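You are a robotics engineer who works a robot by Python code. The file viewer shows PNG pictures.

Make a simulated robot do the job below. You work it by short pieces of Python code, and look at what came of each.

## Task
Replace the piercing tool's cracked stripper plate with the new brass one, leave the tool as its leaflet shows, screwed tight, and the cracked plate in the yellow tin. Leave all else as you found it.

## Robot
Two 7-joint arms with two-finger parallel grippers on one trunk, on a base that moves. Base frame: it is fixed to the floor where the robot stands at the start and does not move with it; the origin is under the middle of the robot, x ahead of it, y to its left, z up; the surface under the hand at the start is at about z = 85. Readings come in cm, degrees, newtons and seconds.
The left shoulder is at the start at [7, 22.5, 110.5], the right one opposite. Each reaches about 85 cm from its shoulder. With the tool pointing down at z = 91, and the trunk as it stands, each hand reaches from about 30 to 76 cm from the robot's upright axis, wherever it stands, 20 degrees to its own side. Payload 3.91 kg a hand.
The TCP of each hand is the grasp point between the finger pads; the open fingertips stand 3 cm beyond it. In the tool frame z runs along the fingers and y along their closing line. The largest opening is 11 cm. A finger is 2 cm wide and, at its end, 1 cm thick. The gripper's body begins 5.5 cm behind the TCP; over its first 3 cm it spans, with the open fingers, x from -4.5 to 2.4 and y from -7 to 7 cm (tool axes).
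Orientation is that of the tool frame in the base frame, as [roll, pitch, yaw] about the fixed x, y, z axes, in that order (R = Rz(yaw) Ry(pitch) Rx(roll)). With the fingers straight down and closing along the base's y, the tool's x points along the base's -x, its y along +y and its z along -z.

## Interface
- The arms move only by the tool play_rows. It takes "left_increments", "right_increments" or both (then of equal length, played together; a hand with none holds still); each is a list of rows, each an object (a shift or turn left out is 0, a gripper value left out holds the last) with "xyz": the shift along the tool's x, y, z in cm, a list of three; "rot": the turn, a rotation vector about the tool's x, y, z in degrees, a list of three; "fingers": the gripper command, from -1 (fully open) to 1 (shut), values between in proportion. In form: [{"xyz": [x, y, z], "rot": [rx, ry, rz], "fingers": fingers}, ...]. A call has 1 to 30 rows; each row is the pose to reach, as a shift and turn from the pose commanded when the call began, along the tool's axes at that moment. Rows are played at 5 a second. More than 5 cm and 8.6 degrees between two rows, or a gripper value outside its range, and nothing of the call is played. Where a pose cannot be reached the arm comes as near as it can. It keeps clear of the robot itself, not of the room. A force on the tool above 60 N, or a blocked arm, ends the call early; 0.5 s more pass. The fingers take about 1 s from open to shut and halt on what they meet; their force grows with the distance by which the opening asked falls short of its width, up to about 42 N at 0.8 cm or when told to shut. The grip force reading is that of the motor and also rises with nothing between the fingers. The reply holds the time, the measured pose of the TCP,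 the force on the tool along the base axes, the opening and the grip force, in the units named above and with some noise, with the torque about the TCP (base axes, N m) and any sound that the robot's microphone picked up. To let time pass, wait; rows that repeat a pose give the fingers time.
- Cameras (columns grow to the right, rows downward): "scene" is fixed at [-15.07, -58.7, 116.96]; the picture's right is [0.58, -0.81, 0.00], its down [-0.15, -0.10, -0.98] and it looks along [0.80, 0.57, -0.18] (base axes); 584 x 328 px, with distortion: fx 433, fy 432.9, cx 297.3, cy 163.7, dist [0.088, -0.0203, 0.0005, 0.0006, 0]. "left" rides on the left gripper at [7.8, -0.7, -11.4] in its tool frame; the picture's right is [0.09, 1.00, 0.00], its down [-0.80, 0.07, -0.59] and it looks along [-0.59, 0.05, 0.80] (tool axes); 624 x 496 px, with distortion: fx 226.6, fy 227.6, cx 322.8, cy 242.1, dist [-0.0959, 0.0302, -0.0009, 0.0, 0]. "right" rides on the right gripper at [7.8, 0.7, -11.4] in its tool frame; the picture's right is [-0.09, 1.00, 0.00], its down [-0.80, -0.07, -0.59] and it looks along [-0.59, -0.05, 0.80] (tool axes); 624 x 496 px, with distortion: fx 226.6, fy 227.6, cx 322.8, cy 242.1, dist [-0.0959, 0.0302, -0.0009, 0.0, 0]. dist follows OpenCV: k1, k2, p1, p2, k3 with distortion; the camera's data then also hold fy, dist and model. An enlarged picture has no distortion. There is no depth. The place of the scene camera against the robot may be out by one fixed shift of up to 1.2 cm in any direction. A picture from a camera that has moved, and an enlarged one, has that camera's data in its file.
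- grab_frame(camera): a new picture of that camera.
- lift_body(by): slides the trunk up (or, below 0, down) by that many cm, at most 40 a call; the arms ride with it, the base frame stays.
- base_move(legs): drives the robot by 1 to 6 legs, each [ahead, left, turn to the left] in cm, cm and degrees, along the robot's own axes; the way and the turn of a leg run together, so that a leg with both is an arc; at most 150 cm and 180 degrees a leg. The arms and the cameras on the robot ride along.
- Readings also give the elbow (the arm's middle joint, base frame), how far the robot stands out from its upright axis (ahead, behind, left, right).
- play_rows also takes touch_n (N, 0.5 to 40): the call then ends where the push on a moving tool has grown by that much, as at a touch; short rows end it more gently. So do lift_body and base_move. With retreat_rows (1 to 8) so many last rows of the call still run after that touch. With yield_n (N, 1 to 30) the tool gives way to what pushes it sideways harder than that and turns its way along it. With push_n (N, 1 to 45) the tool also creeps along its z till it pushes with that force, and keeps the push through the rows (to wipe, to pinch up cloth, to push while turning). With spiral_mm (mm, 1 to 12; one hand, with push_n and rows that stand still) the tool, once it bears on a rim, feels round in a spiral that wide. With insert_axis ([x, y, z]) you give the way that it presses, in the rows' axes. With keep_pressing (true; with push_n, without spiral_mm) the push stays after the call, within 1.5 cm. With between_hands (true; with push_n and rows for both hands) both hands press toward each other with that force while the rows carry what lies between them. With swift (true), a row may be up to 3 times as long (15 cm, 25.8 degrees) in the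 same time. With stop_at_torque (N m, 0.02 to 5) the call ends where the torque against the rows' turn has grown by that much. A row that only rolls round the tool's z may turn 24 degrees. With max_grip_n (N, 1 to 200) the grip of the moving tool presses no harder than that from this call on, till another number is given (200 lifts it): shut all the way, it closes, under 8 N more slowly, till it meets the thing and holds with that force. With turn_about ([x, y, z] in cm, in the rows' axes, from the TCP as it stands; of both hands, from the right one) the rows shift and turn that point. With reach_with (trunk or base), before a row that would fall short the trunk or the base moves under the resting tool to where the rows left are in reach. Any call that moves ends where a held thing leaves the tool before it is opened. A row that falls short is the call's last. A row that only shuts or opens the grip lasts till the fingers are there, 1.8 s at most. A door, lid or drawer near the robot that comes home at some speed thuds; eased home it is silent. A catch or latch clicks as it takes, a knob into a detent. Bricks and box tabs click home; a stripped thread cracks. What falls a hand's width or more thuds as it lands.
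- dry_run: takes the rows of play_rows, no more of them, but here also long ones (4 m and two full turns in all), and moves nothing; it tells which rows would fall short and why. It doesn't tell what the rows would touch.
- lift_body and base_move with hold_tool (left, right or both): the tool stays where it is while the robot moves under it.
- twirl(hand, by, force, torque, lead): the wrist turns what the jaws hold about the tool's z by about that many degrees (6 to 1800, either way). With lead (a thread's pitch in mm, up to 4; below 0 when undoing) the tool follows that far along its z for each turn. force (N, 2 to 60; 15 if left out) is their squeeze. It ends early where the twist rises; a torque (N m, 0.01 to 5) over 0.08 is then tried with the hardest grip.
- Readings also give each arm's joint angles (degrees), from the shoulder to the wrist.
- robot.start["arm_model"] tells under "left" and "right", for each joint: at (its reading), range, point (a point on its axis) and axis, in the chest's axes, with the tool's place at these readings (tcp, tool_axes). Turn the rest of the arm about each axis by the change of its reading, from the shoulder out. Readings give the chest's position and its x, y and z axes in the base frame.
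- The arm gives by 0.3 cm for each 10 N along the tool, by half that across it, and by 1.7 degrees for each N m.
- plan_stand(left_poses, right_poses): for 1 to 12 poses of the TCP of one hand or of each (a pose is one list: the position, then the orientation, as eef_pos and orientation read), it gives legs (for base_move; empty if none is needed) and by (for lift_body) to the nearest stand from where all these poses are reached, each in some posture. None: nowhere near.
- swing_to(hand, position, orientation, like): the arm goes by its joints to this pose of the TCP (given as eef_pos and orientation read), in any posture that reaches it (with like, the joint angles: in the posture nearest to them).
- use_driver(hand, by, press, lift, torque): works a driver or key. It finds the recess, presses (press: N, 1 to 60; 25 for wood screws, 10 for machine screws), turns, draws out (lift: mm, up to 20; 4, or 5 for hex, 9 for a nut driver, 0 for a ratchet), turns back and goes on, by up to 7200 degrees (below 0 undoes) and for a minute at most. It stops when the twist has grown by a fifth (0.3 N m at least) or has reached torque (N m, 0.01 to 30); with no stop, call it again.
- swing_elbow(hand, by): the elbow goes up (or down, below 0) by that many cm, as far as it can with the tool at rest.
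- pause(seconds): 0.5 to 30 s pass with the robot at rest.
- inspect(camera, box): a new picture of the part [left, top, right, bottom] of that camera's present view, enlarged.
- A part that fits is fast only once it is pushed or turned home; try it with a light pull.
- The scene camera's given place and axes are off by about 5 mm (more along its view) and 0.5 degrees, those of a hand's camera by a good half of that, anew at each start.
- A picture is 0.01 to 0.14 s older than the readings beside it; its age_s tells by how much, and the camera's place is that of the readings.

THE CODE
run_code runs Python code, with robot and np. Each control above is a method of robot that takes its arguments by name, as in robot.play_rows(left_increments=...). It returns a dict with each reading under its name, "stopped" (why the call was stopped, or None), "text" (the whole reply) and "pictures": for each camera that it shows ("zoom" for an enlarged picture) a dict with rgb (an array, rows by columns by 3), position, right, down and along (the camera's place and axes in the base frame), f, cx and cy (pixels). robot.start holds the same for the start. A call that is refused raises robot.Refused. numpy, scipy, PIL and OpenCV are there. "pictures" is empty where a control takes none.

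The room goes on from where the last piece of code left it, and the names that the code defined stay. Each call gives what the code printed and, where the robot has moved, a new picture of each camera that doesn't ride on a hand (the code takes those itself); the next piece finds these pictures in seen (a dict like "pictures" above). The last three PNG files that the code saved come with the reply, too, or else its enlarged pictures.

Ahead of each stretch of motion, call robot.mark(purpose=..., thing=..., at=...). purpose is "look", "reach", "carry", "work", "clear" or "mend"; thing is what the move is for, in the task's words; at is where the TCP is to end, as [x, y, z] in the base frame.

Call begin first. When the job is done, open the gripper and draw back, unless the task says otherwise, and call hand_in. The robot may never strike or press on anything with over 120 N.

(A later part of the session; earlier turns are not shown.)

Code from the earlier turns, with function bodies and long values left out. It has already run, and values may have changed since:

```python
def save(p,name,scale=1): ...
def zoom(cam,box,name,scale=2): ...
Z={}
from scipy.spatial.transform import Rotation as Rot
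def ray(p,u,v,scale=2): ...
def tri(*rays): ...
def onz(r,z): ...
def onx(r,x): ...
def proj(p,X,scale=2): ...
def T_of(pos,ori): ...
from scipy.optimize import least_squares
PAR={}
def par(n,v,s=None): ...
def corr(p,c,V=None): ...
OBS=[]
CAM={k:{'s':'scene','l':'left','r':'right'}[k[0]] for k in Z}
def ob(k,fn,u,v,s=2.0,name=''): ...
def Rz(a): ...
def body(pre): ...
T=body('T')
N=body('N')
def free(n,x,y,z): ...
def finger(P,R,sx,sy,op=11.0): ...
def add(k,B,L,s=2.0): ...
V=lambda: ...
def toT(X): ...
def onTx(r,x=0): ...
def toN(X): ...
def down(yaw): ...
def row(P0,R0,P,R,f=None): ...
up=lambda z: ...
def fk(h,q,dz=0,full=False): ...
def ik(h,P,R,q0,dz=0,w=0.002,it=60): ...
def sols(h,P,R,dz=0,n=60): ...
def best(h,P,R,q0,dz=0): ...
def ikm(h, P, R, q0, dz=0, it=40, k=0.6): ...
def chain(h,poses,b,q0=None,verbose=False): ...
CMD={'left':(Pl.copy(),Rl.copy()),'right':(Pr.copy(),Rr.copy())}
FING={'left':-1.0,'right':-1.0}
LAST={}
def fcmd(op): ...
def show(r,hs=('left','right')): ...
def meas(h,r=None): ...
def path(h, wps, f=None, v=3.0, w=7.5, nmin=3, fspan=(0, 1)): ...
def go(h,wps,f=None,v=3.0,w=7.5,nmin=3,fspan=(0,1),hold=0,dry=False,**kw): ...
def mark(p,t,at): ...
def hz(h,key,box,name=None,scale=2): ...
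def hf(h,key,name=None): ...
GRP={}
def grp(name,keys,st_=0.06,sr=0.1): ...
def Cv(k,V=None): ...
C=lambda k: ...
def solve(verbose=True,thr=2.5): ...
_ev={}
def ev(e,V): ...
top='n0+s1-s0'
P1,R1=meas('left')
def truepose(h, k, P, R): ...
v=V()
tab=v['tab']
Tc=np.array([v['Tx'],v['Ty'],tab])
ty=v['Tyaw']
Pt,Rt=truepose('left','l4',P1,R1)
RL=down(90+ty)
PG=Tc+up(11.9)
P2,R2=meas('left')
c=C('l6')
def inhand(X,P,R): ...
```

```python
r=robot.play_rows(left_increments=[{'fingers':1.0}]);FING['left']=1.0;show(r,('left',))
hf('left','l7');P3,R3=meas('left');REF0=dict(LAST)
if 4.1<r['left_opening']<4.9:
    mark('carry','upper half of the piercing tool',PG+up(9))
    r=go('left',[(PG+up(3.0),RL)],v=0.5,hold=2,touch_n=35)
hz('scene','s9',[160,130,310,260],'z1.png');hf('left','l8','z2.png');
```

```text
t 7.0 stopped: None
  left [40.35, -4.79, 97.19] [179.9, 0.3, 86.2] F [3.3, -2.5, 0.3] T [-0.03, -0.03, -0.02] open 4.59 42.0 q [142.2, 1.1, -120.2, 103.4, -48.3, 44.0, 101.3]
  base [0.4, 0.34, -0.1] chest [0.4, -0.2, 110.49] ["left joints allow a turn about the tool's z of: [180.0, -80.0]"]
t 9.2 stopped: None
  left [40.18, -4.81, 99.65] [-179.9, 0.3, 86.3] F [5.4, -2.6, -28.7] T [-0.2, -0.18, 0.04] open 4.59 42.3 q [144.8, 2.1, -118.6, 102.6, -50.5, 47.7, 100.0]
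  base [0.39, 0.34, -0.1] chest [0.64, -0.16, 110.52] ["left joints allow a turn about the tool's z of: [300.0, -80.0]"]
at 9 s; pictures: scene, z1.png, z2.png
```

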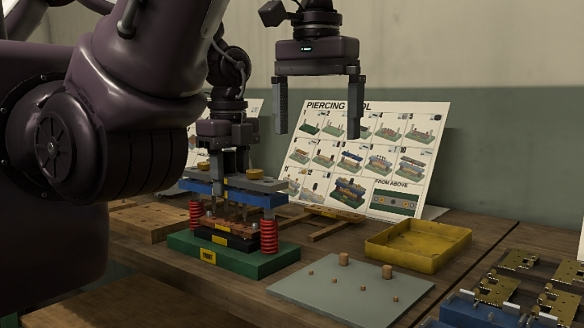

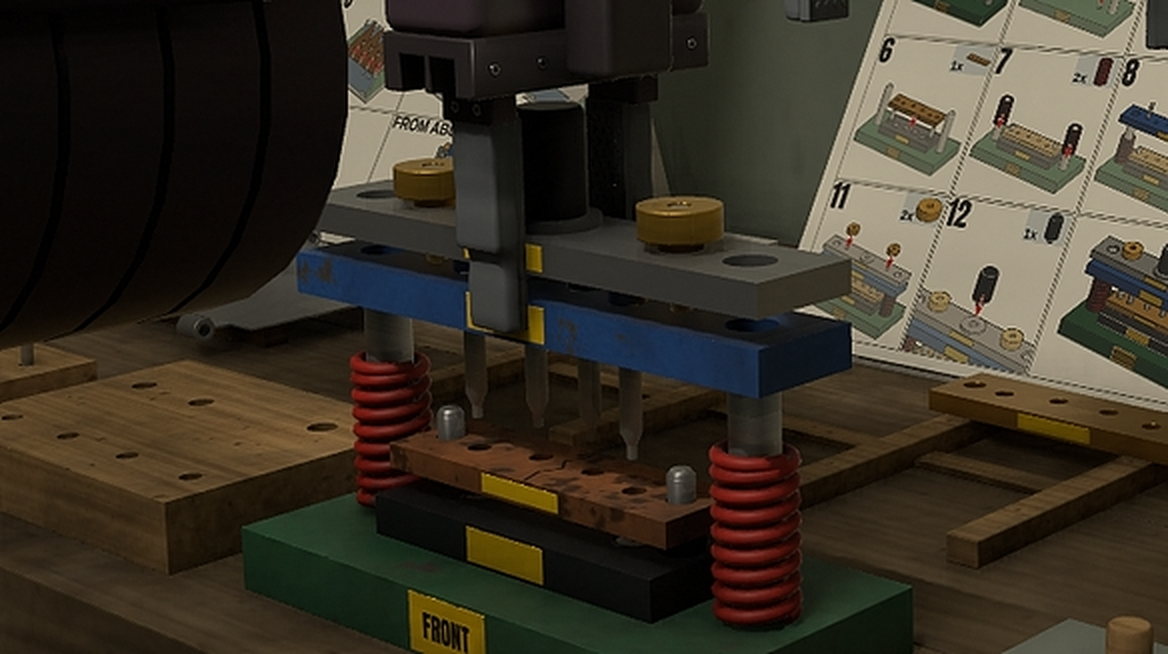

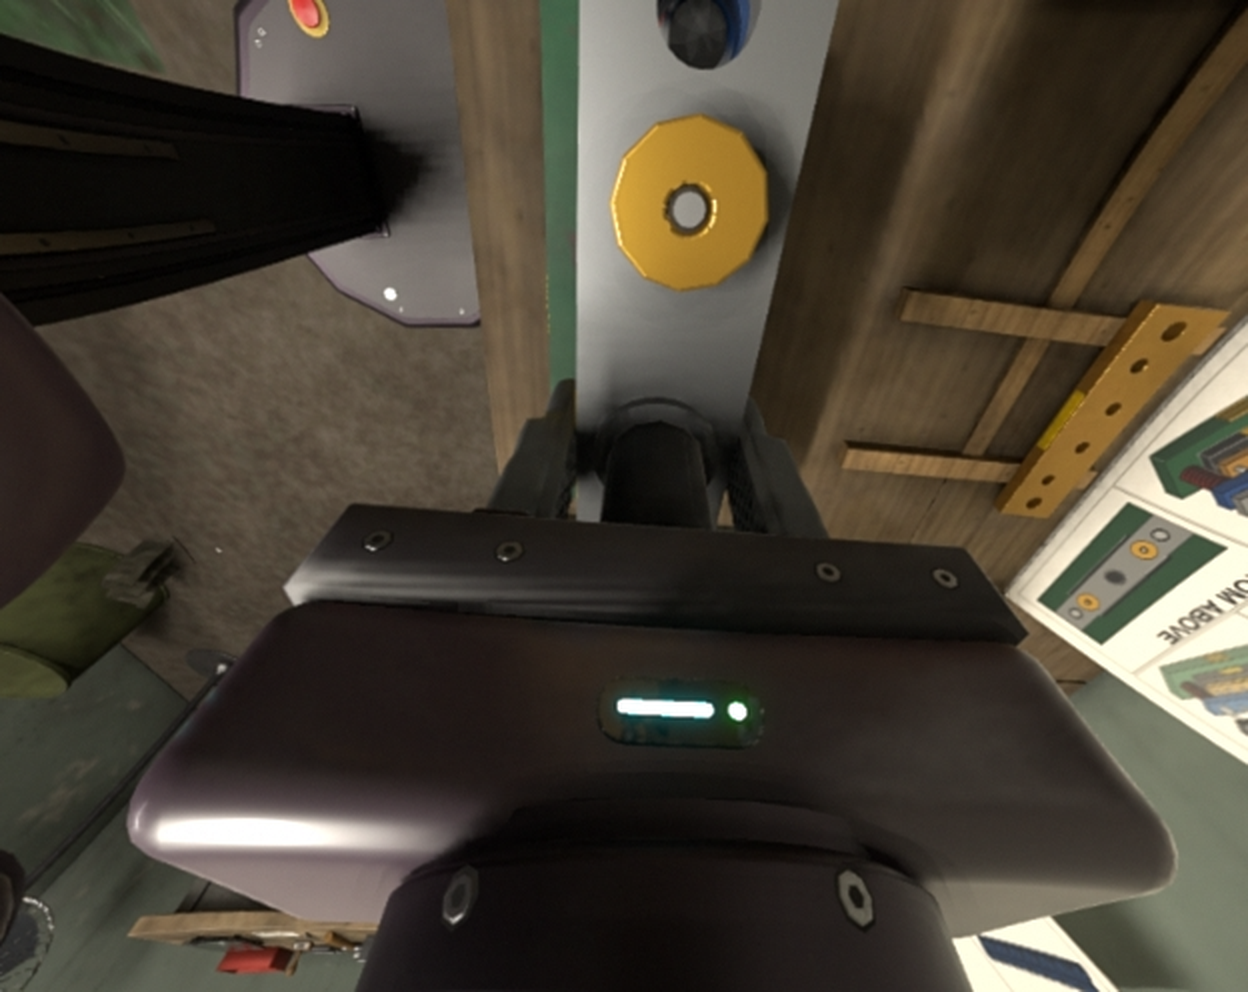

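```python
REF1=dict(LAST)
hz('left','l9',[290,0,410,60],'z1.png',1)
hz('left','l10',[400,120,624,280]);hz('scene','s10',[215,180,305,240]);hz('scene','s11',[160,170,250,230])
hf('right','r4');hz('right','r5',[365,95,615,225])
print('punch tip',toT(onTx(ray(C('s9'),632,459),-0.27)),'blue corner',toT(onTx(ray(C('s9'),759,397),-v['uW'])))
r=go('left',[(PG+up(10.3)+[0.05,0,0],RL)],v=1.0,hold=2)
hz('scene','s12',[160,110,310,260],'z2.png');hf('left','l11','z3.png');
```

```text
punch tip [-0.27 -3.94  6.96] blue corner [ -2.27 -11.85  11.05]
t 12.3 stopped: None
  left [40.33, -4.79, 106.99] [-179.9, 0.4, 86.1] F [-0.4, 0.1, -26.8] T [-0.09, 0.01, -0.03] open 4.59 42.2 q [152.6, 1.9, -118.0, 96.5, -54.6, 59.1, 94.5]
  base [0.39, 0.34, -0.1] chest [0.44, -0.19, 110.61] ["left joints allow a turn about the tool's z of: [300.0, -90.0]"]
at 12 s; pictures: scene, z1.png, z2.png, z3.png
```

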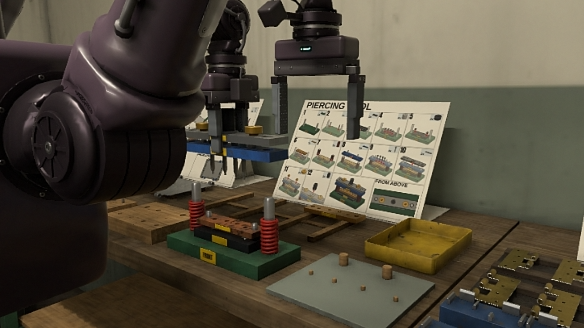

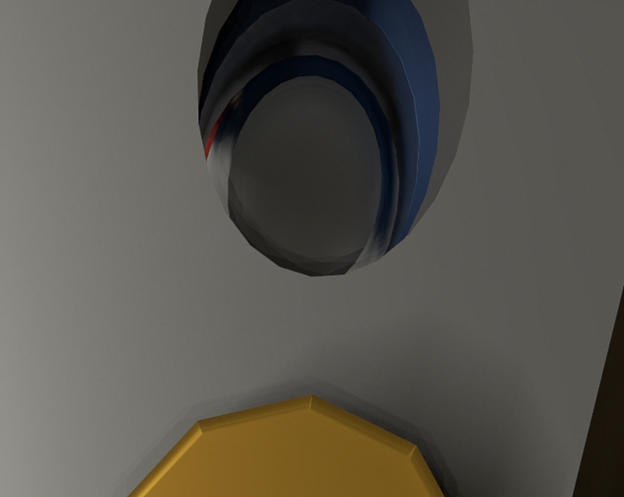

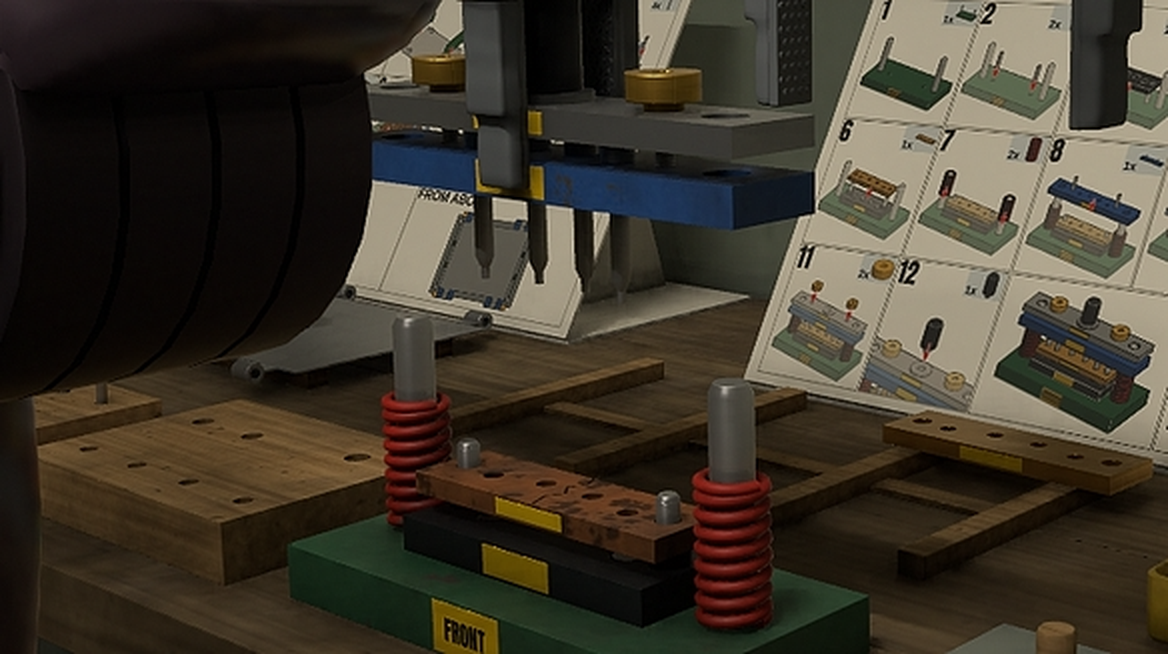

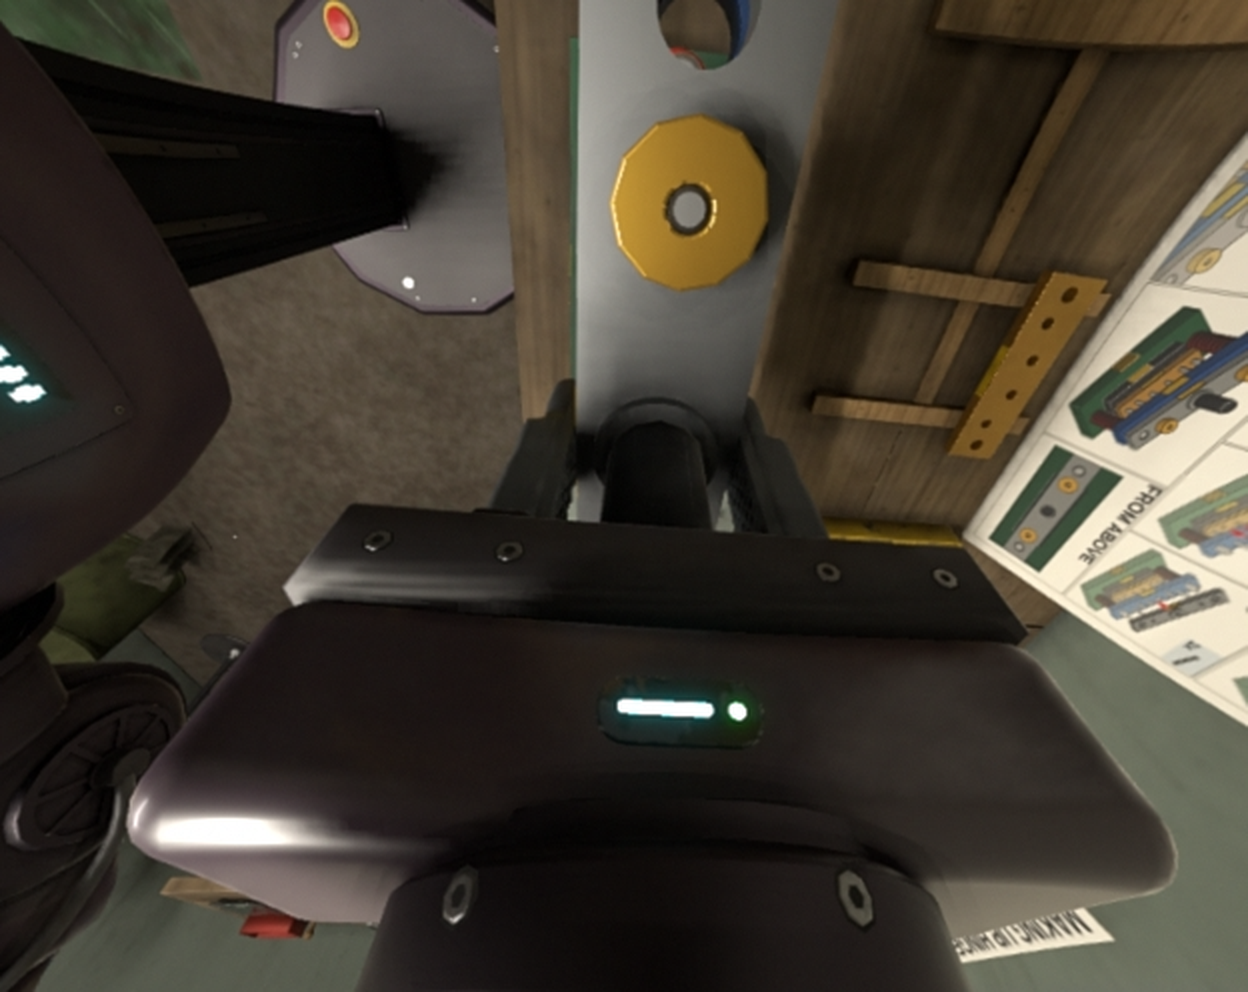

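```python
REF2=dict(LAST);CMD_L_top=CMD['left']
hz('left','l12',[400,120,624,280]);hz('scene','s13',[200,110,310,180])
mark('carry','upper half of the piercing tool',Rz(30)@np.array(LAST['left_eef_pos']))
r=robot.base_move(legs=[[0,0,30]]);show(r)
hf('right','r6','z1.png');hf('left','l13','z2.png');
```

```text
t 14.9 stopped: None
  left [37.39, 15.71, 107.04] [-179.8, 0.5, 115.9] F [0.8, -0.2, -27.5] T [-0.08, -0.01, -0.01] open 4.59 42.2 q [152.6, 1.9, -117.9, 96.5, -54.5, 59.2, 94.6]
  right [44.47, -3.84, 111.37] [179.9, -0.2, -150.2] F [0.4, -0.7, 0.4] T [0.02, -0.01, -0.01] open 10.98 0.1 q [-1.8, 143.1, 34.6, 116.8, -80.9, 58.7, 140.5]
  base [0.2, 0.01, 29.6] chest [0.53, 0.02, 110.48] []
at 15 s; pictures: scene, z1.png, z2.png
```

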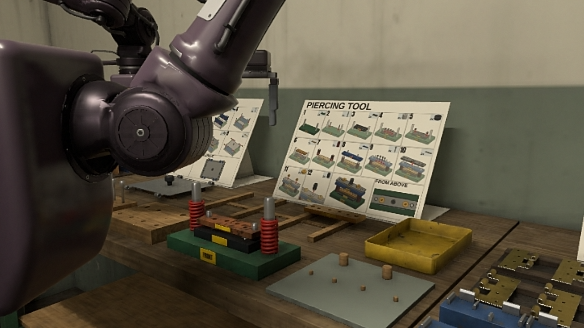

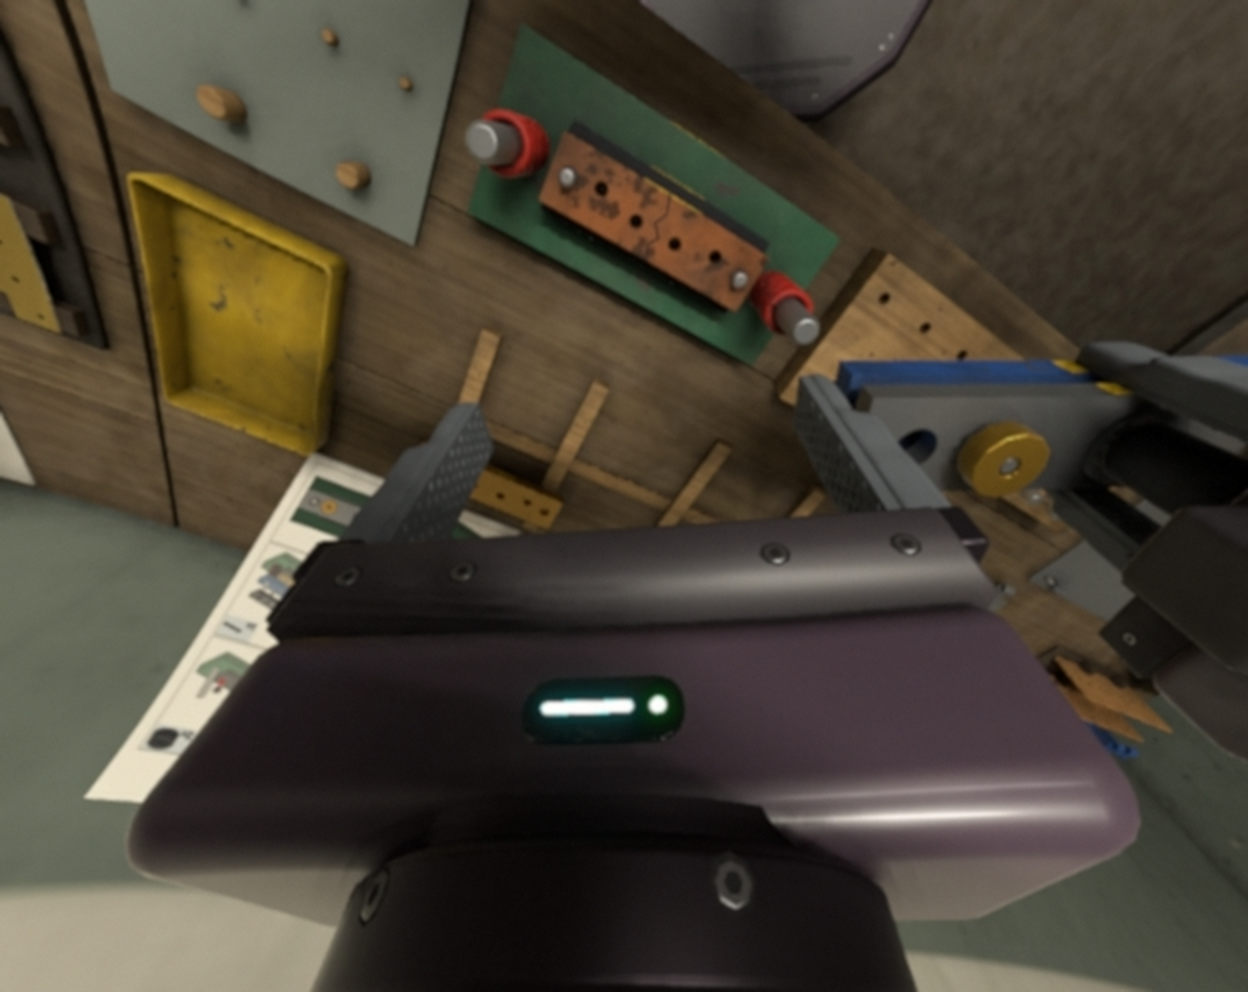

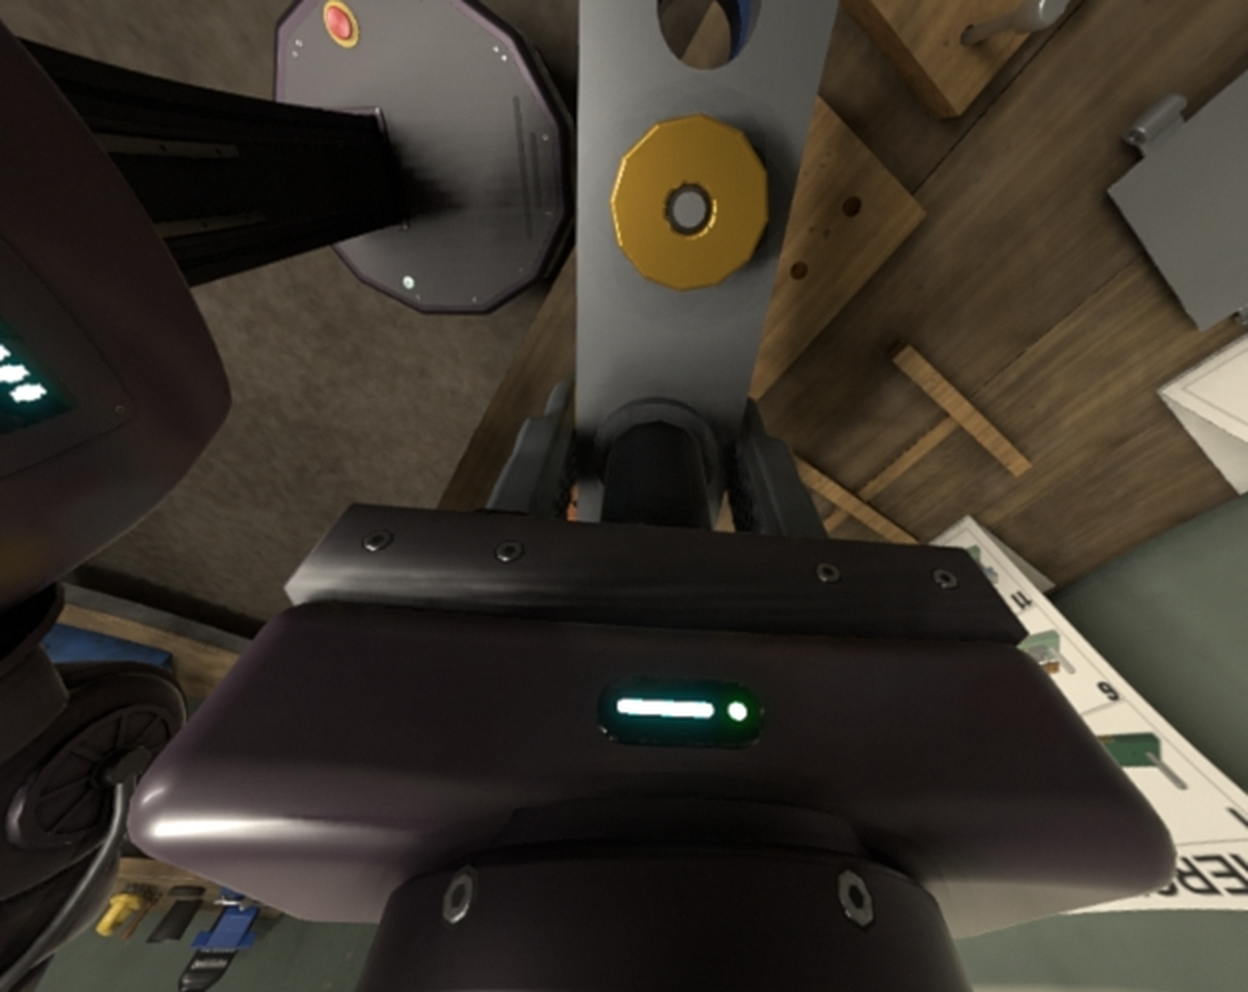

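```python
CMD['left']=meas('left');CMD['right']=meas('right');P4,R4=meas('right')
hz('right','r7',[220,0,430,190],'z1.png')
pts=[('-bW','-bL','bH'),('bW','-bL','bH'),('-bW','bL','bH'),('bW','bL','bH'),('-sW','-sL','s1'),('sW','-sL','s1'),('-sW','sL','s1'),('sW','sL','s1'),(0,'-py',12),(0,'py',12)]
print(proj(C('r7'),[T(*a)(V()) for a in pts]))
v=V();Nc=np.array([v['Nx'],v['Ny'],tab]);ny=v['Nyaw']
TIN=np.array([61.5,-32.35,tab])
L=[(Tc+up(15),-90+ty),(Tc+up(7.5),-90+ty),(Tc+up(16),-90+ty),(TIN+up(11),176.4),(TIN+up(3.5),176.4),(TIN+up(9),176.4),(Nc+up(9),-90+ny),(Nc+up(3.6),-90+ny),(Nc+up(7),-90+ny),(Tc+up(16)+[8,0,0],-90+ty),(Tc+up(7.5),-90+ty)]
r=robot.dry_run(right_increments=[row(P4,R4,P,down(y)) for P,y in L]);print(r['text'])
```

```text
[[ 289.28   52.47]
 [ 165.34  559.1 ]
 [1094.6   626.54]
 [ 867.3   950.43]
 [ 403.52  347.34]
 [ 344.17  530.52]
 [ 914.93  681.5 ]
 [ 828.86  817.75]
 [ 195.53  371.24]
 [1000.67  863.47]]
every row is in reach
at 15 s; pictures: scene, z1.png
```

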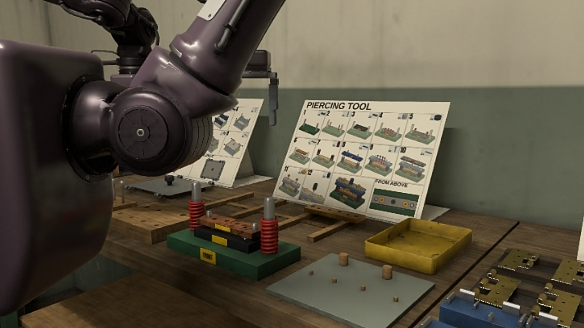

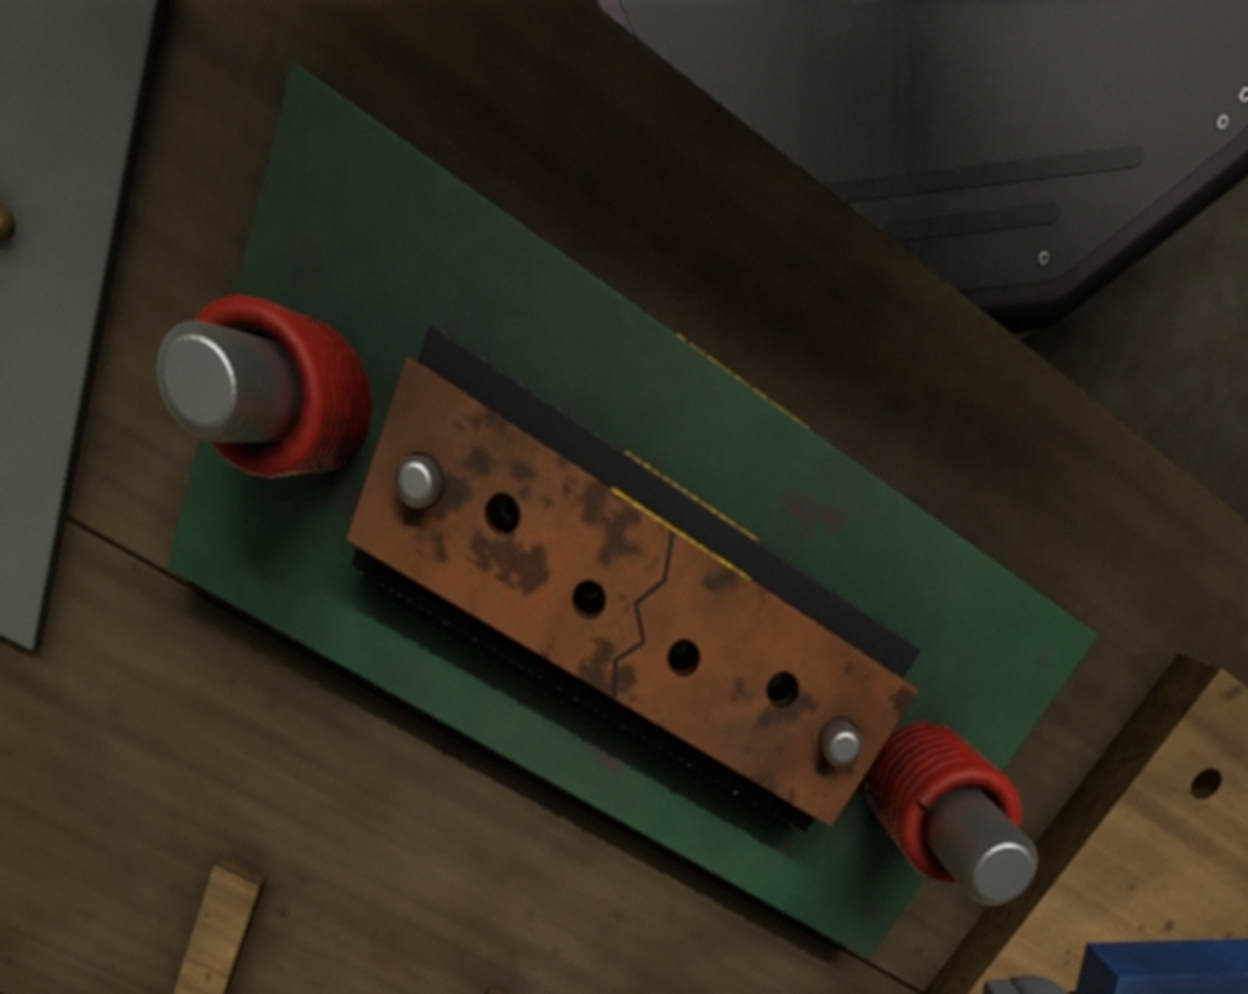

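```python
grp('gR1',['r6','r7'],0.15,0.2)
par('pz',12.0);par('dz_',7.0)
add('r7',T,[('-bW','-bL','bH',294,64),('bW','-bL','bH',168,570),('-bW','bL','bH',1097,636),('bW','bL','bH',870,958),('-sW','-sL','s1',408,358),('sW','-sL','s1',348,540),('-sW','sL','s1',918,690),('sW','sL','s1',831,826),(0,'-py','pz',198,380),(0,'py','pz',1003,872),(0,'-hy','dz_',416,482),(0,'hy','dz_',844,748),('-dW','-dL','dH',430,326),('-dW','dL','dH',920,651)],2)
add('s12',T,[(0,'-py','pz',731,383),(0,'py','pz',411,320),(0,'-hy','dz_',668,494),(0,'hy','dz_',468,440)],2)
solve()
v=V();tab=v['tab'];Tc=np.array([v['Tx'],v['Ty'],tab]);ty=v['Tyaw']
RR=down(-90+ty)
PLa,RLa=CMD['left'];PLb=PLa+RLa[:,0]*[1,1,0]*6.0
rr=path('right',[(Tc+up(22)+[1.3,0,0],down(-90+ty-12)),(Tc+up(14),RR)],f=fcmd(6.6),v=2.5)
rl=path('left',[(PLb,RLa)],v=1.3)
print(len(rr),len(rl));rl+=[rl[-1]]*(len(rr)-len(rl))
d=robot.dry_run(left_increments=rl,right_increments=rr);print(d['text'])
if 'every row' in d['text']:
    mark('reach','cracked stripper plate',Tc+up(7.5))
    r=robot.play_rows(left_increments=rl,right_increments=rr);show(r)
    CMD['left']=(PLb,RLa);CMD['right']=(Tc+up(14),RR);FING['right']=fcmd(6.6)
    hf('right','r8','z1.png');hz('right','r9',[190,30,450,270],'z2.png')
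```

```text
rms 0.5532063266586325
scene_t0=-0.04±0.14  scene_r0=0.22±0.08  scene_t1=1.52±0.14  scene_r1=0.30±0.11  scene_t2=0.64±0.18  scene_r2=0.38±0.05  left_t0=-0.18±0.04  left_r0=-0.12±0.10  left_t1=0.32±0.07  left_r1=-0.50±0.11  left_t2=0.58±0.09  left_r2=-0.32±0.11  right_t0=0.27±0.04  right_r0=-0.32±0.10  right_t1=0.20±0.07  right_r1=-0.00±0.10  right_t2=0.27±0.09  right_r2=-0.09±0.11  tab=85.02±0.12  fw=0.93±0.02  fz=2.98±0.09  Tx=40.38±0.03  Ty=-4.50±0.03  Tyaw=-3.55±0.10  bL=11.91±0.03  bW=5.45±0.02  bH=2.45±0.04  dL=7.25±0.02  dW=2.76±0.02  dH=4.00±0.05  sL=7.25±0.02  sW=1.98±0.01  s0=4.82±0.05  s1=5.81±0.05  uL=11.94±0.02  uW=2.27±0.01  u0=8.45±0.05  u1=10.03±0.05  t0=10.98±0.05  t1=12.17±0.05  ny=6.37±0.02  nz=13.67±0.05  py=9.58±0.02  shz=16.43±0.06  Nx=68.36±0.09  Ny=-9.81±0.06  Nyaw=-5.21±0.16  n0=1.08±0.05  hy=6.08±0.02  mh=0.70±0.06  gL0_t0=-0.04±0.05  gL0_r0=-0.01±0.08  gL0_t1=-0.02±0.05  gL0_r1=-0.03±0.08  gL0_t2=-0.01±0.05  gL0_r2=-0.04±0.08  gR0_t0=0.05±0.05  gR0_r0=-0.02±0.08  gR0_t1=0.00±0.04  gR0_r1=0.02±0.07  gR0_t2=-0.03±0.05  gR0_r2=-0.03±0.08  gL1_t0=0.11±0.04  gL1_r0=0.08±0.09  gL1_t1=-0.06±0.04  gL1_r1=0.04±0.08  gL1_t2=-0.12±0.06  gL1_r2=0.01±0.08  gR1_t0=-0.03±0.08  gR1_r0=0.23±0.14  gR1_t1=-0.09±0.08  gR1_r1=-0.05±0.13  gR1_t2=0.04±0.08  gR1_r2=-0.05±0.12  pz=11.99±0.07  dz_=6.96±0.07
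12 7
every row is in reach
t 18.7 stopped: None
  left [34.75, 21.24, 107.25] [-179.8, 0.6, 115.9] F [-0.2, 1.1, -26.3] T [-0.06, -0.02, 0.01] open 4.59 42.1 q [153.1, 11.2, -119.5, 103.2, -59.8, 56.5, 87.5]
  right [40.05, -4.57, 99.04] [179.8, 0.0, -93.9] F [-0.2, -0.4, -0.4] T [-0.03, 0.04, 0.0] open 6.6 0.0 q [-4.9, 132.2, 31.0, 138.9, -65.9, 42.1, 105.8]
  base [0.2, 0.01, 29.6] chest [0.5, 0.13, 110.45] ["left joints allow a turn about the tool's z of: [280.0, -90.0]", "right joints allow a turn about the tool's z of: [60.0, -280.0]"]
at 19 s; pictures: scene, z1.png, z2.png
```

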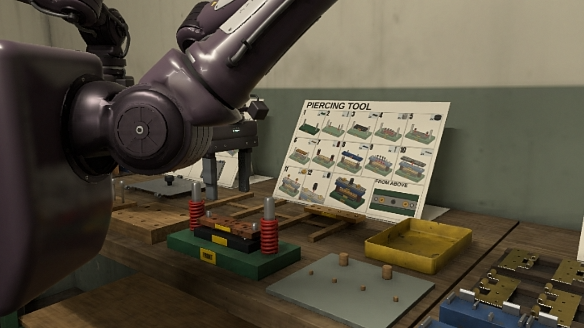

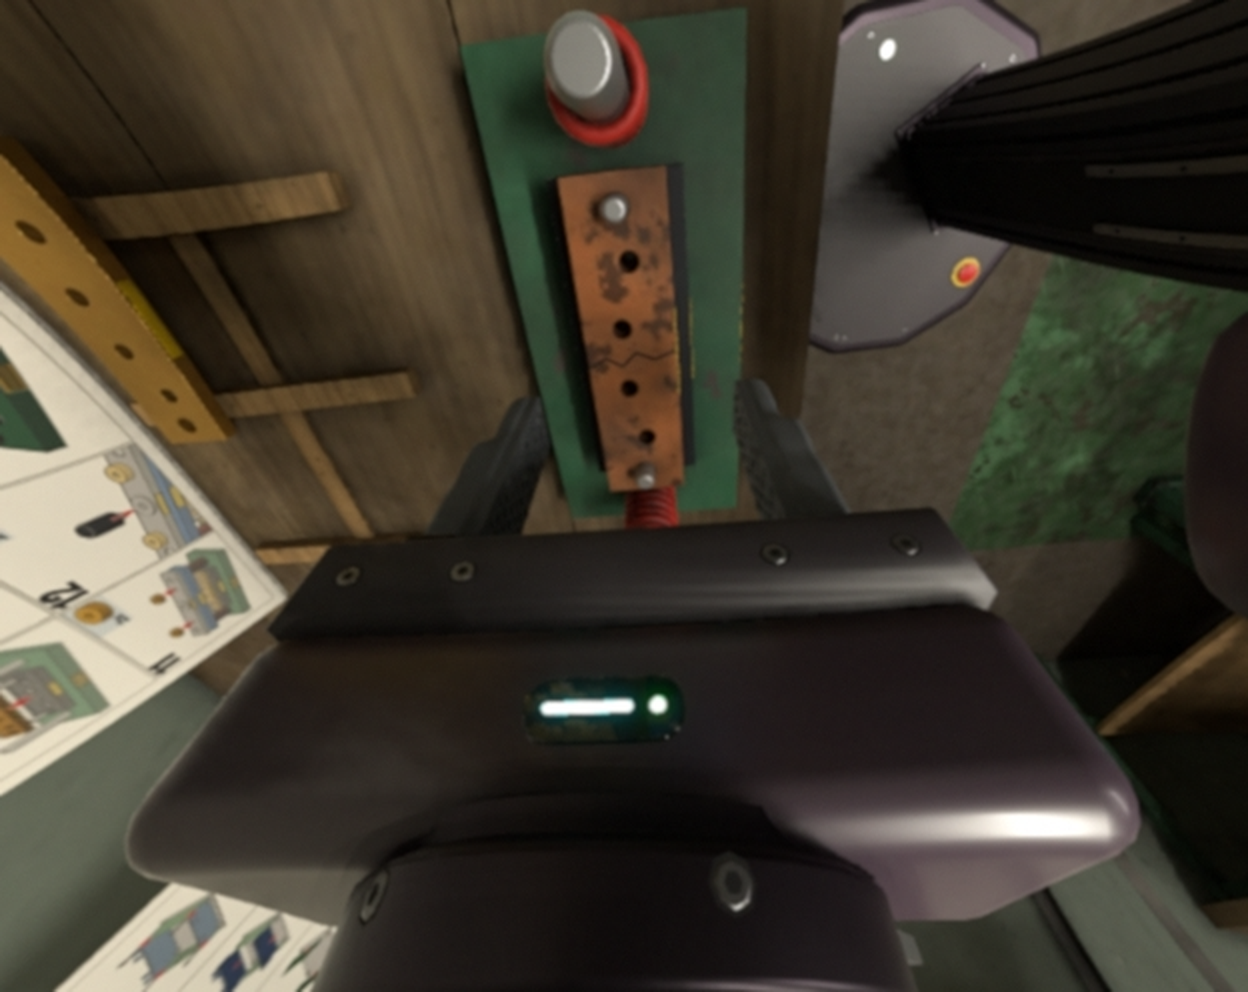

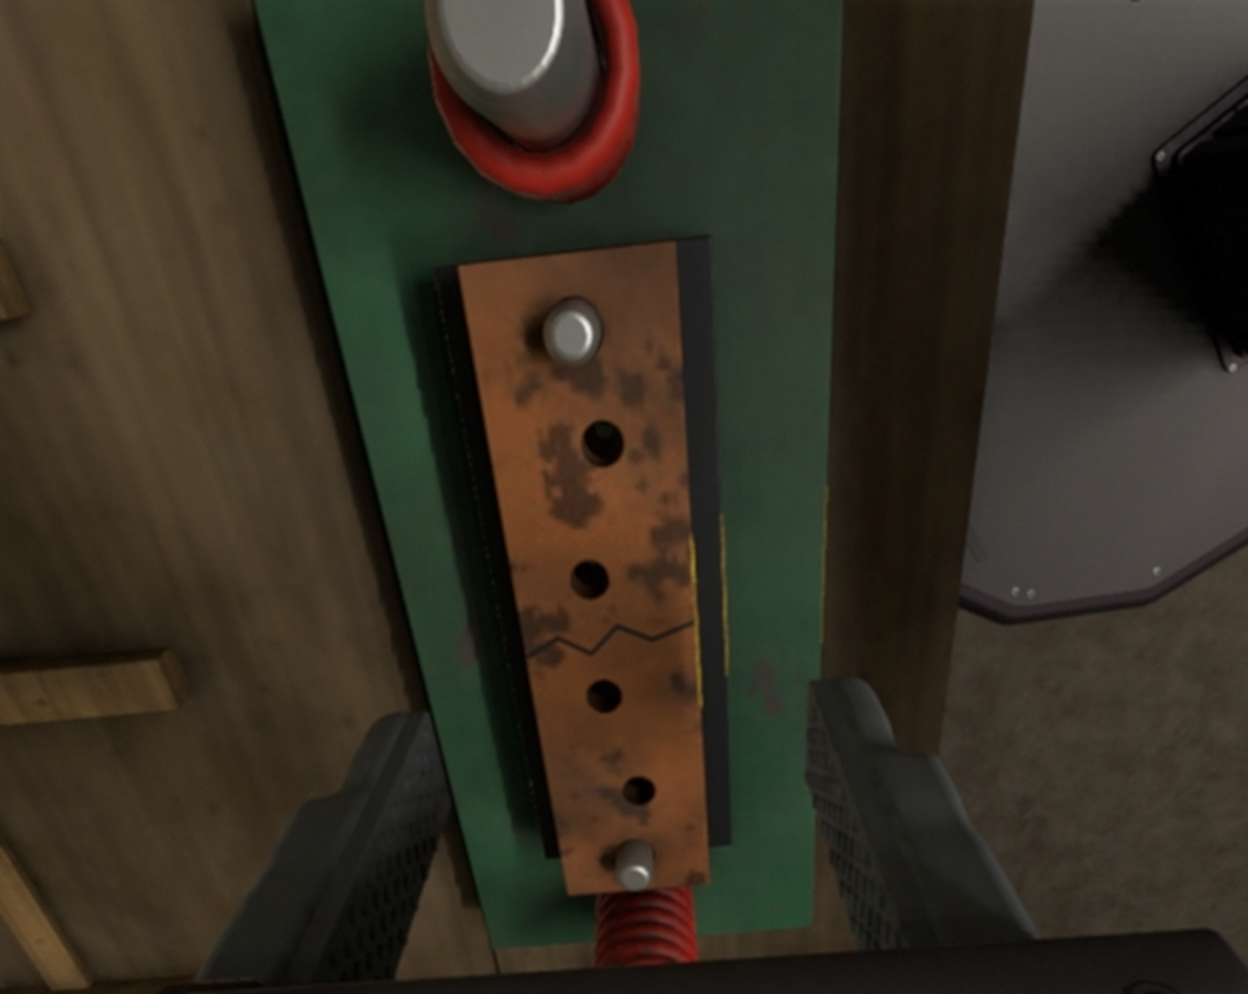

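```python
P5,R5=meas('right')
grp('gR2',['r8','r9'],0.15,0.2)
add('r9',T,[('sW','-sL','s1',458,266),('-sW','-sL','s1',676,242),('sW','sL','s1',567,895),('-sW','sL','s1',708,884),('bW','bL','bH',495,948),('-bW','bL','bH',811,927),(0,'-hy','dz_',570,334),(0,'hy','dz_',635,875),('-dW','-dL','dH',710,236),('-dW','dL','dH',731,843),('dW','dL','dH',547,857)],2)
add('r8',T,[('bW','-bL','bH',463,46),('-bW','-bL','bH',747,8),(0,'-py','pz',578,53)],1.5)
add('r8',N,[(0,'-hy',top,31,232),(0,'hy',top,187,425),('-sW','sL',top,226,441),('sW','sL',top,172,444)],2)
for (sx,sy),uv in zip([(1,-1),(-1,-1),(1,1),(-1,1)],[(430,712),(452,800),(809,682),(806,775)]): ob('r9',finger(P5,R5,sx,sy,6.6),*uv,4)
solve()
Pt,Rt=truepose('right','r9',P5,R5);print(P5,Pt,toT(Pt),Rot.from_matrix(Rt).as_euler('xyz',degrees=True))
```

```text
rms 1.961895228904102
scene_t0=0.02±0.14  scene_r0=0.22±0.07  scene_t1=1.58±0.14  scene_r1=0.28±0.11  scene_t2=0.64±0.18  scene_r2=0.38±0.05  left_t0=-0.19±0.04  left_r0=-0.09±0.10  left_t1=0.33±0.07  left_r1=-0.47±0.11  left_t2=0.60±0.09  left_r2=-0.33±0.10  right_t0=0.29±0.04  right_r0=-0.25±0.09  right_t1=0.22±0.07  right_r1=-0.08±0.10  right_t2=0.26±0.09  right_r2=-0.10±0.10  tab=84.98±0.12  fw=0.93±0.02  fz=2.98±0.09  Tx=40.38±0.02  Ty=-4.54±0.03  Tyaw=-3.59±0.10  bL=11.92±0.03  bW=5.46±0.02  bH=2.44±0.04  dL=7.25±0.02  dW=2.76±0.02  dH=3.98±0.05  sL=7.25±0.02  sW=1.99±0.01  s0=4.84±0.05  s1=5.82±0.05  uL=11.95±0.02  uW=2.27±0.01  u0=8.45±0.05  u1=10.03±0.05  t0=10.98±0.04  t1=12.17±0.04  ny=6.37±0.02  nz=13.67±0.05  py=9.60±0.02  shz=16.44±0.06  Nx=68.39±0.09  Ny=-9.81±0.06  Nyaw=-5.28±0.17  n0=1.07±0.05  hy=6.06±0.02  mh=0.71±0.06  gL0_t0=-0.06±0.05  gL0_r0=-0.02±0.08  gL0_t1=-0.02±0.05  gL0_r1=-0.05±0.08  gL0_t2=-0.01±0.05  gL0_r2=-0.03±0.08  gR0_t0=0.01±0.04  gR0_r0=-0.04±0.08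  gR0_t1=-0.01±0.04  gR0_r1=0.03±0.07  gR0_t2=-0.02±0.05  gR0_r2=-0.02±0.08  gL1_t0=0.12±0.04  gL1_r0=0.08±0.09  gL1_t1=-0.05±0.04  gL1_r1=0.05±0.08  gL1_t2=-0.09±0.06  gL1_r2=-0.01±0.08  gR1_t0=-0.06±0.08  gR1_r0=0.18±0.14  gR1_t1=-0.13±0.07  gR1_r1=-0.03±0.12  gR1_t2=0.05±0.07  gR1_r2=-0.04±0.11  pz=12.01±0.07  dz_=6.93±0.06  gR2_t0=0.00±0.06  gR2_r0=0.29±0.15  gR2_t1=0.12±0.06  gR2_r1=-0.36±0.13  gR2_t2=-0.07±0.06  gR2_r2=-0.09±0.12
out r8 N(0,-hy,n0+s1-s0) [-55.32 -55.76]
[40.05 -4.57 99.04] [40.13 -4.59 99.13] [-0.24 -0.06 14.15] [-179.88   -0.32  -94.05]
at 19 s; pictures: none, as the robot has not moved
```

```python
OBS[:]=[o for o in OBS if not(o[0]=='r8' and o[1].name.startswith('N(0,-hy'))]
solve(False)
v=V();tab=v['tab'];Tc=np.array([v['Tx'],v['Ty'],tab]);ty=v['Tyaw'];RR=down(-90+ty)
Pt,Rt=truepose('right','r9',P5,R5);print(toT(Pt),Rot.from_matrix(Rt).as_euler('xyz',degrees=True),tab,Tc,ty)
# part of the error seen is lag that the next move takes up: correct by two thirds of it
Pc,Rc=CMD['right'];CMD['right']=(Pc+(Pt-Pc)*0.67,Rot.from_rotvec(Rot.from_matrix(Rt@Rc.T).as_rotvec()*0.6).as_matrix()@Rc)
r=go('right',[(Tc+up(11),RR),(Tc+up(7.8),RR)],v=1.6)
hz('right','r10',[190,0,450,270],'z1.png');hz('scene','s14',[170,170,300,260],'z2.png');
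```

```text
[-0.22 -0.09 14.1 ] [179.93  -0.12 -93.94] 84.99506064306107 [40.38 -4.53 85.  ] -3.560955165193339
t 20.6 stopped: None
  right [40.18, -4.35, 92.89] [-180.0, 0.2, -93.3] F [0.7, 0.4, 0.2] T [-0.01, 0.03, 0.01] open 6.6 0.0 q [-14.1, 131.4, 27.2, 141.6, -60.2, 28.7, 108.0]
  base [0.2, 0.01, 29.6] chest [0.5, 0.13, 110.45] ["right joints allow a turn about the tool's z of: [60.0, -280.0]"]
at 21 s; pictures: scene, z1.png, z2.png
```

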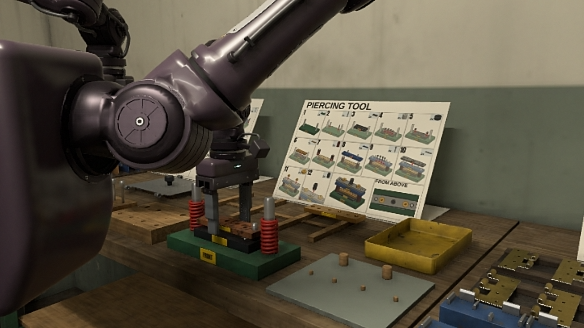

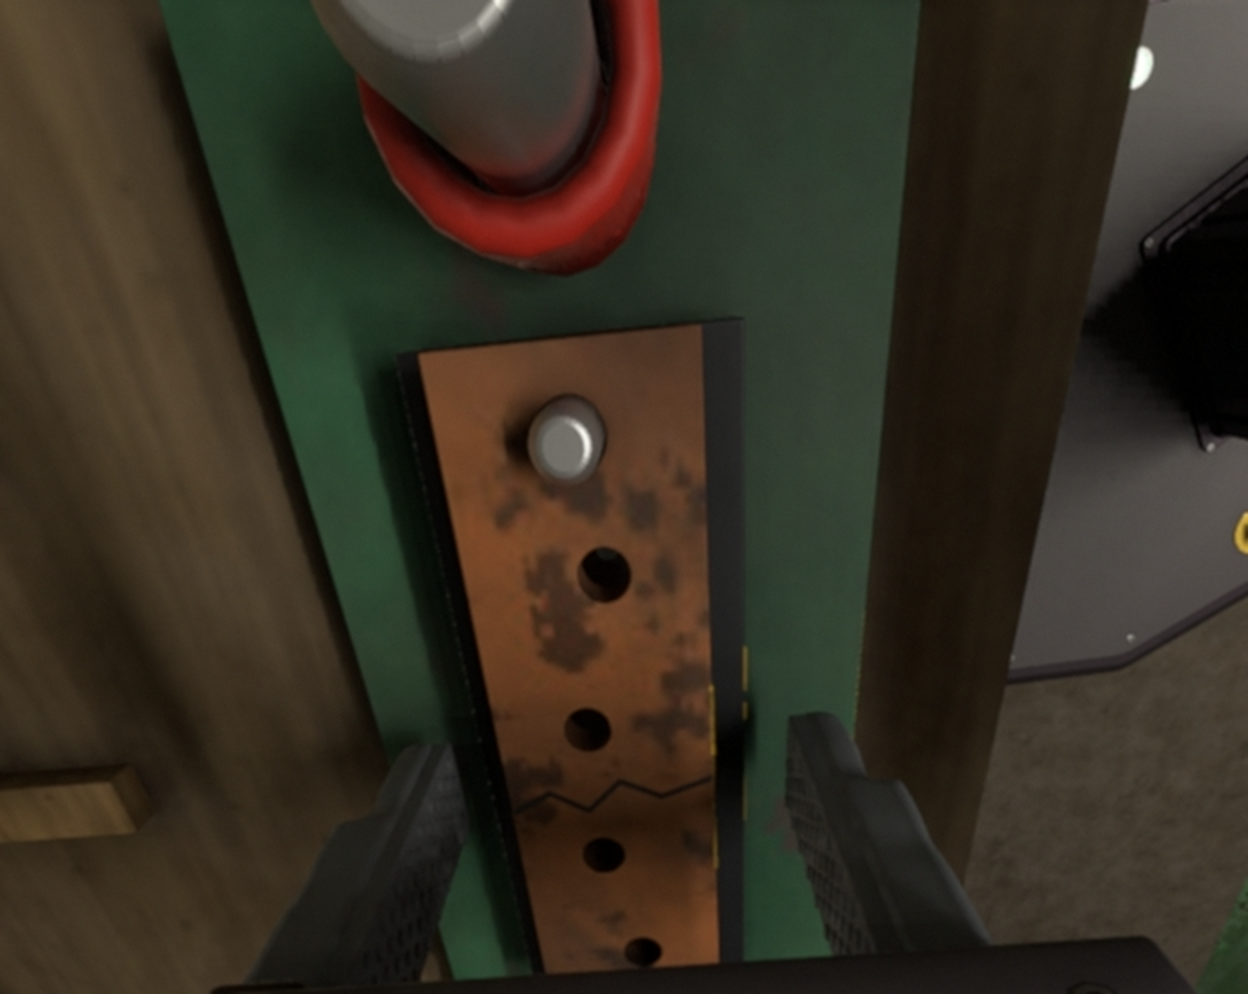

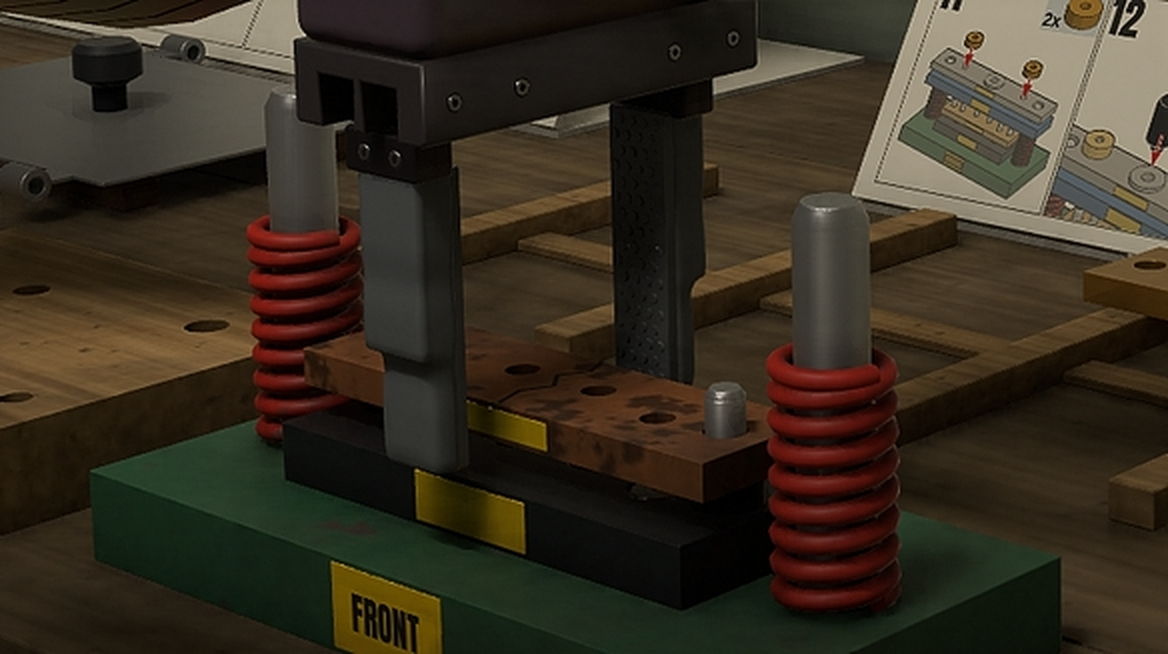

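```python
def pnp(k,h,items,P,R,st_=0.25,sr=0.3,s=2.0):
    # items: (world point,u,v); returns the hand pose that fits picture k
    c=corr(Z[k],h);X=np.array([i[0] for i in items]);uv=np.array([i[1:] for i in items],float)
    def cam(x):
        D=Rot.from_rotvec(np.radians(x[3:])).as_matrix();q=dict(c)
        q.update(position=P+x[:3]+D@(c['position']-P),right=D@c['right'],down=D@c['down'],along=D@c['along']);return q,D
    r=least_squares(lambda x:np.r_[((proj(cam(x)[0],X)-uv)/s).ravel(),x[:3]/st_,x[3:]/sr],np.zeros(6))
    print('pnp corr',r.x,'max px',np.abs(r.fun[:-6]).max()*s)
    return P+r.x[:3],cam(r.x)[1]@R,cam(r.x)[0]
TP=lambda *a:T(*a)(V())
eul=lambda R:Rot.from_matrix(R).as_euler('xyz',degrees=True)
for uv in [(603,443),(590,579),(604,696),(639,790)]: print(toT(onz(ray(C('r9'),*uv),tab+v['s1'])))
H=[onz(ray(C('r9'),*uv),tab+v['s1']) for uv in [(603,443),(590,579),(604,696),(639,790)]]
P6,R6=meas('right')
Pt,Rt,_=pnp('r10','right',[(TP('sW','-sL','s1'),418,353),(TP('-sW','-sL','s1'),701,325),(TP(0,'-hy','dz_'),563,445),(TP('-dW','-dL','dH'),743,317),(H[0],604,574),(H[1],588,730),(H[2],604,855),(H[3],642,952)],P6,R6)
print(toT(Pt),eul(Rt))
Pc,Rc=CMD['right'];dx=Rz(ty)@np.array([-toT(Pt)[0],0,0]);Pc=Pc+dx
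rows=[row(*CMD['right'],Pc,Rc,fcmd(5.2)),row(*CMD['right'],Pc,Rc,1.0),row(*CMD['right'],Pc,Rc,1.0)]
r=robot.play_rows(right_increments=rows,max_grip_n=30);show(r,('right',));CMD['right']=(Pc,Rc);FING['right']=1.0
REFS=dict(LAST);hz('right','r11',[190,0,450,270],'z1.png');
```

```text
[-0.31 -4.08  5.82]
[ 0.29 -1.39  5.82]
[0.3  1.4  5.82]
[-0.3   4.07  5.82]
pnp corr [ 0.08 -0.15  0.09 -0.08 -0.03  0.09] max px 1.2678860854421146
[-0.12  0.02  7.99] [-179.97    0.12  -93.21]
t 24.4 stopped: None
  right [40.34, -4.31, 92.87] [179.8, 0.0, -93.4] F [0.5, 0.2, -0.1] T [-0.03, -0.03, 0.01] open 3.97 25.1 q [-14.4, 131.5, 27.1, 141.2, -60.1, 29.0, 107.7]
  base [0.2, 0.01, 29.6] chest [0.53, 0.14, 110.49] ["right joints allow a turn about the tool's z of: [60.0, -280.0]"]
at 24 s; pictures: scene, z1.png
```

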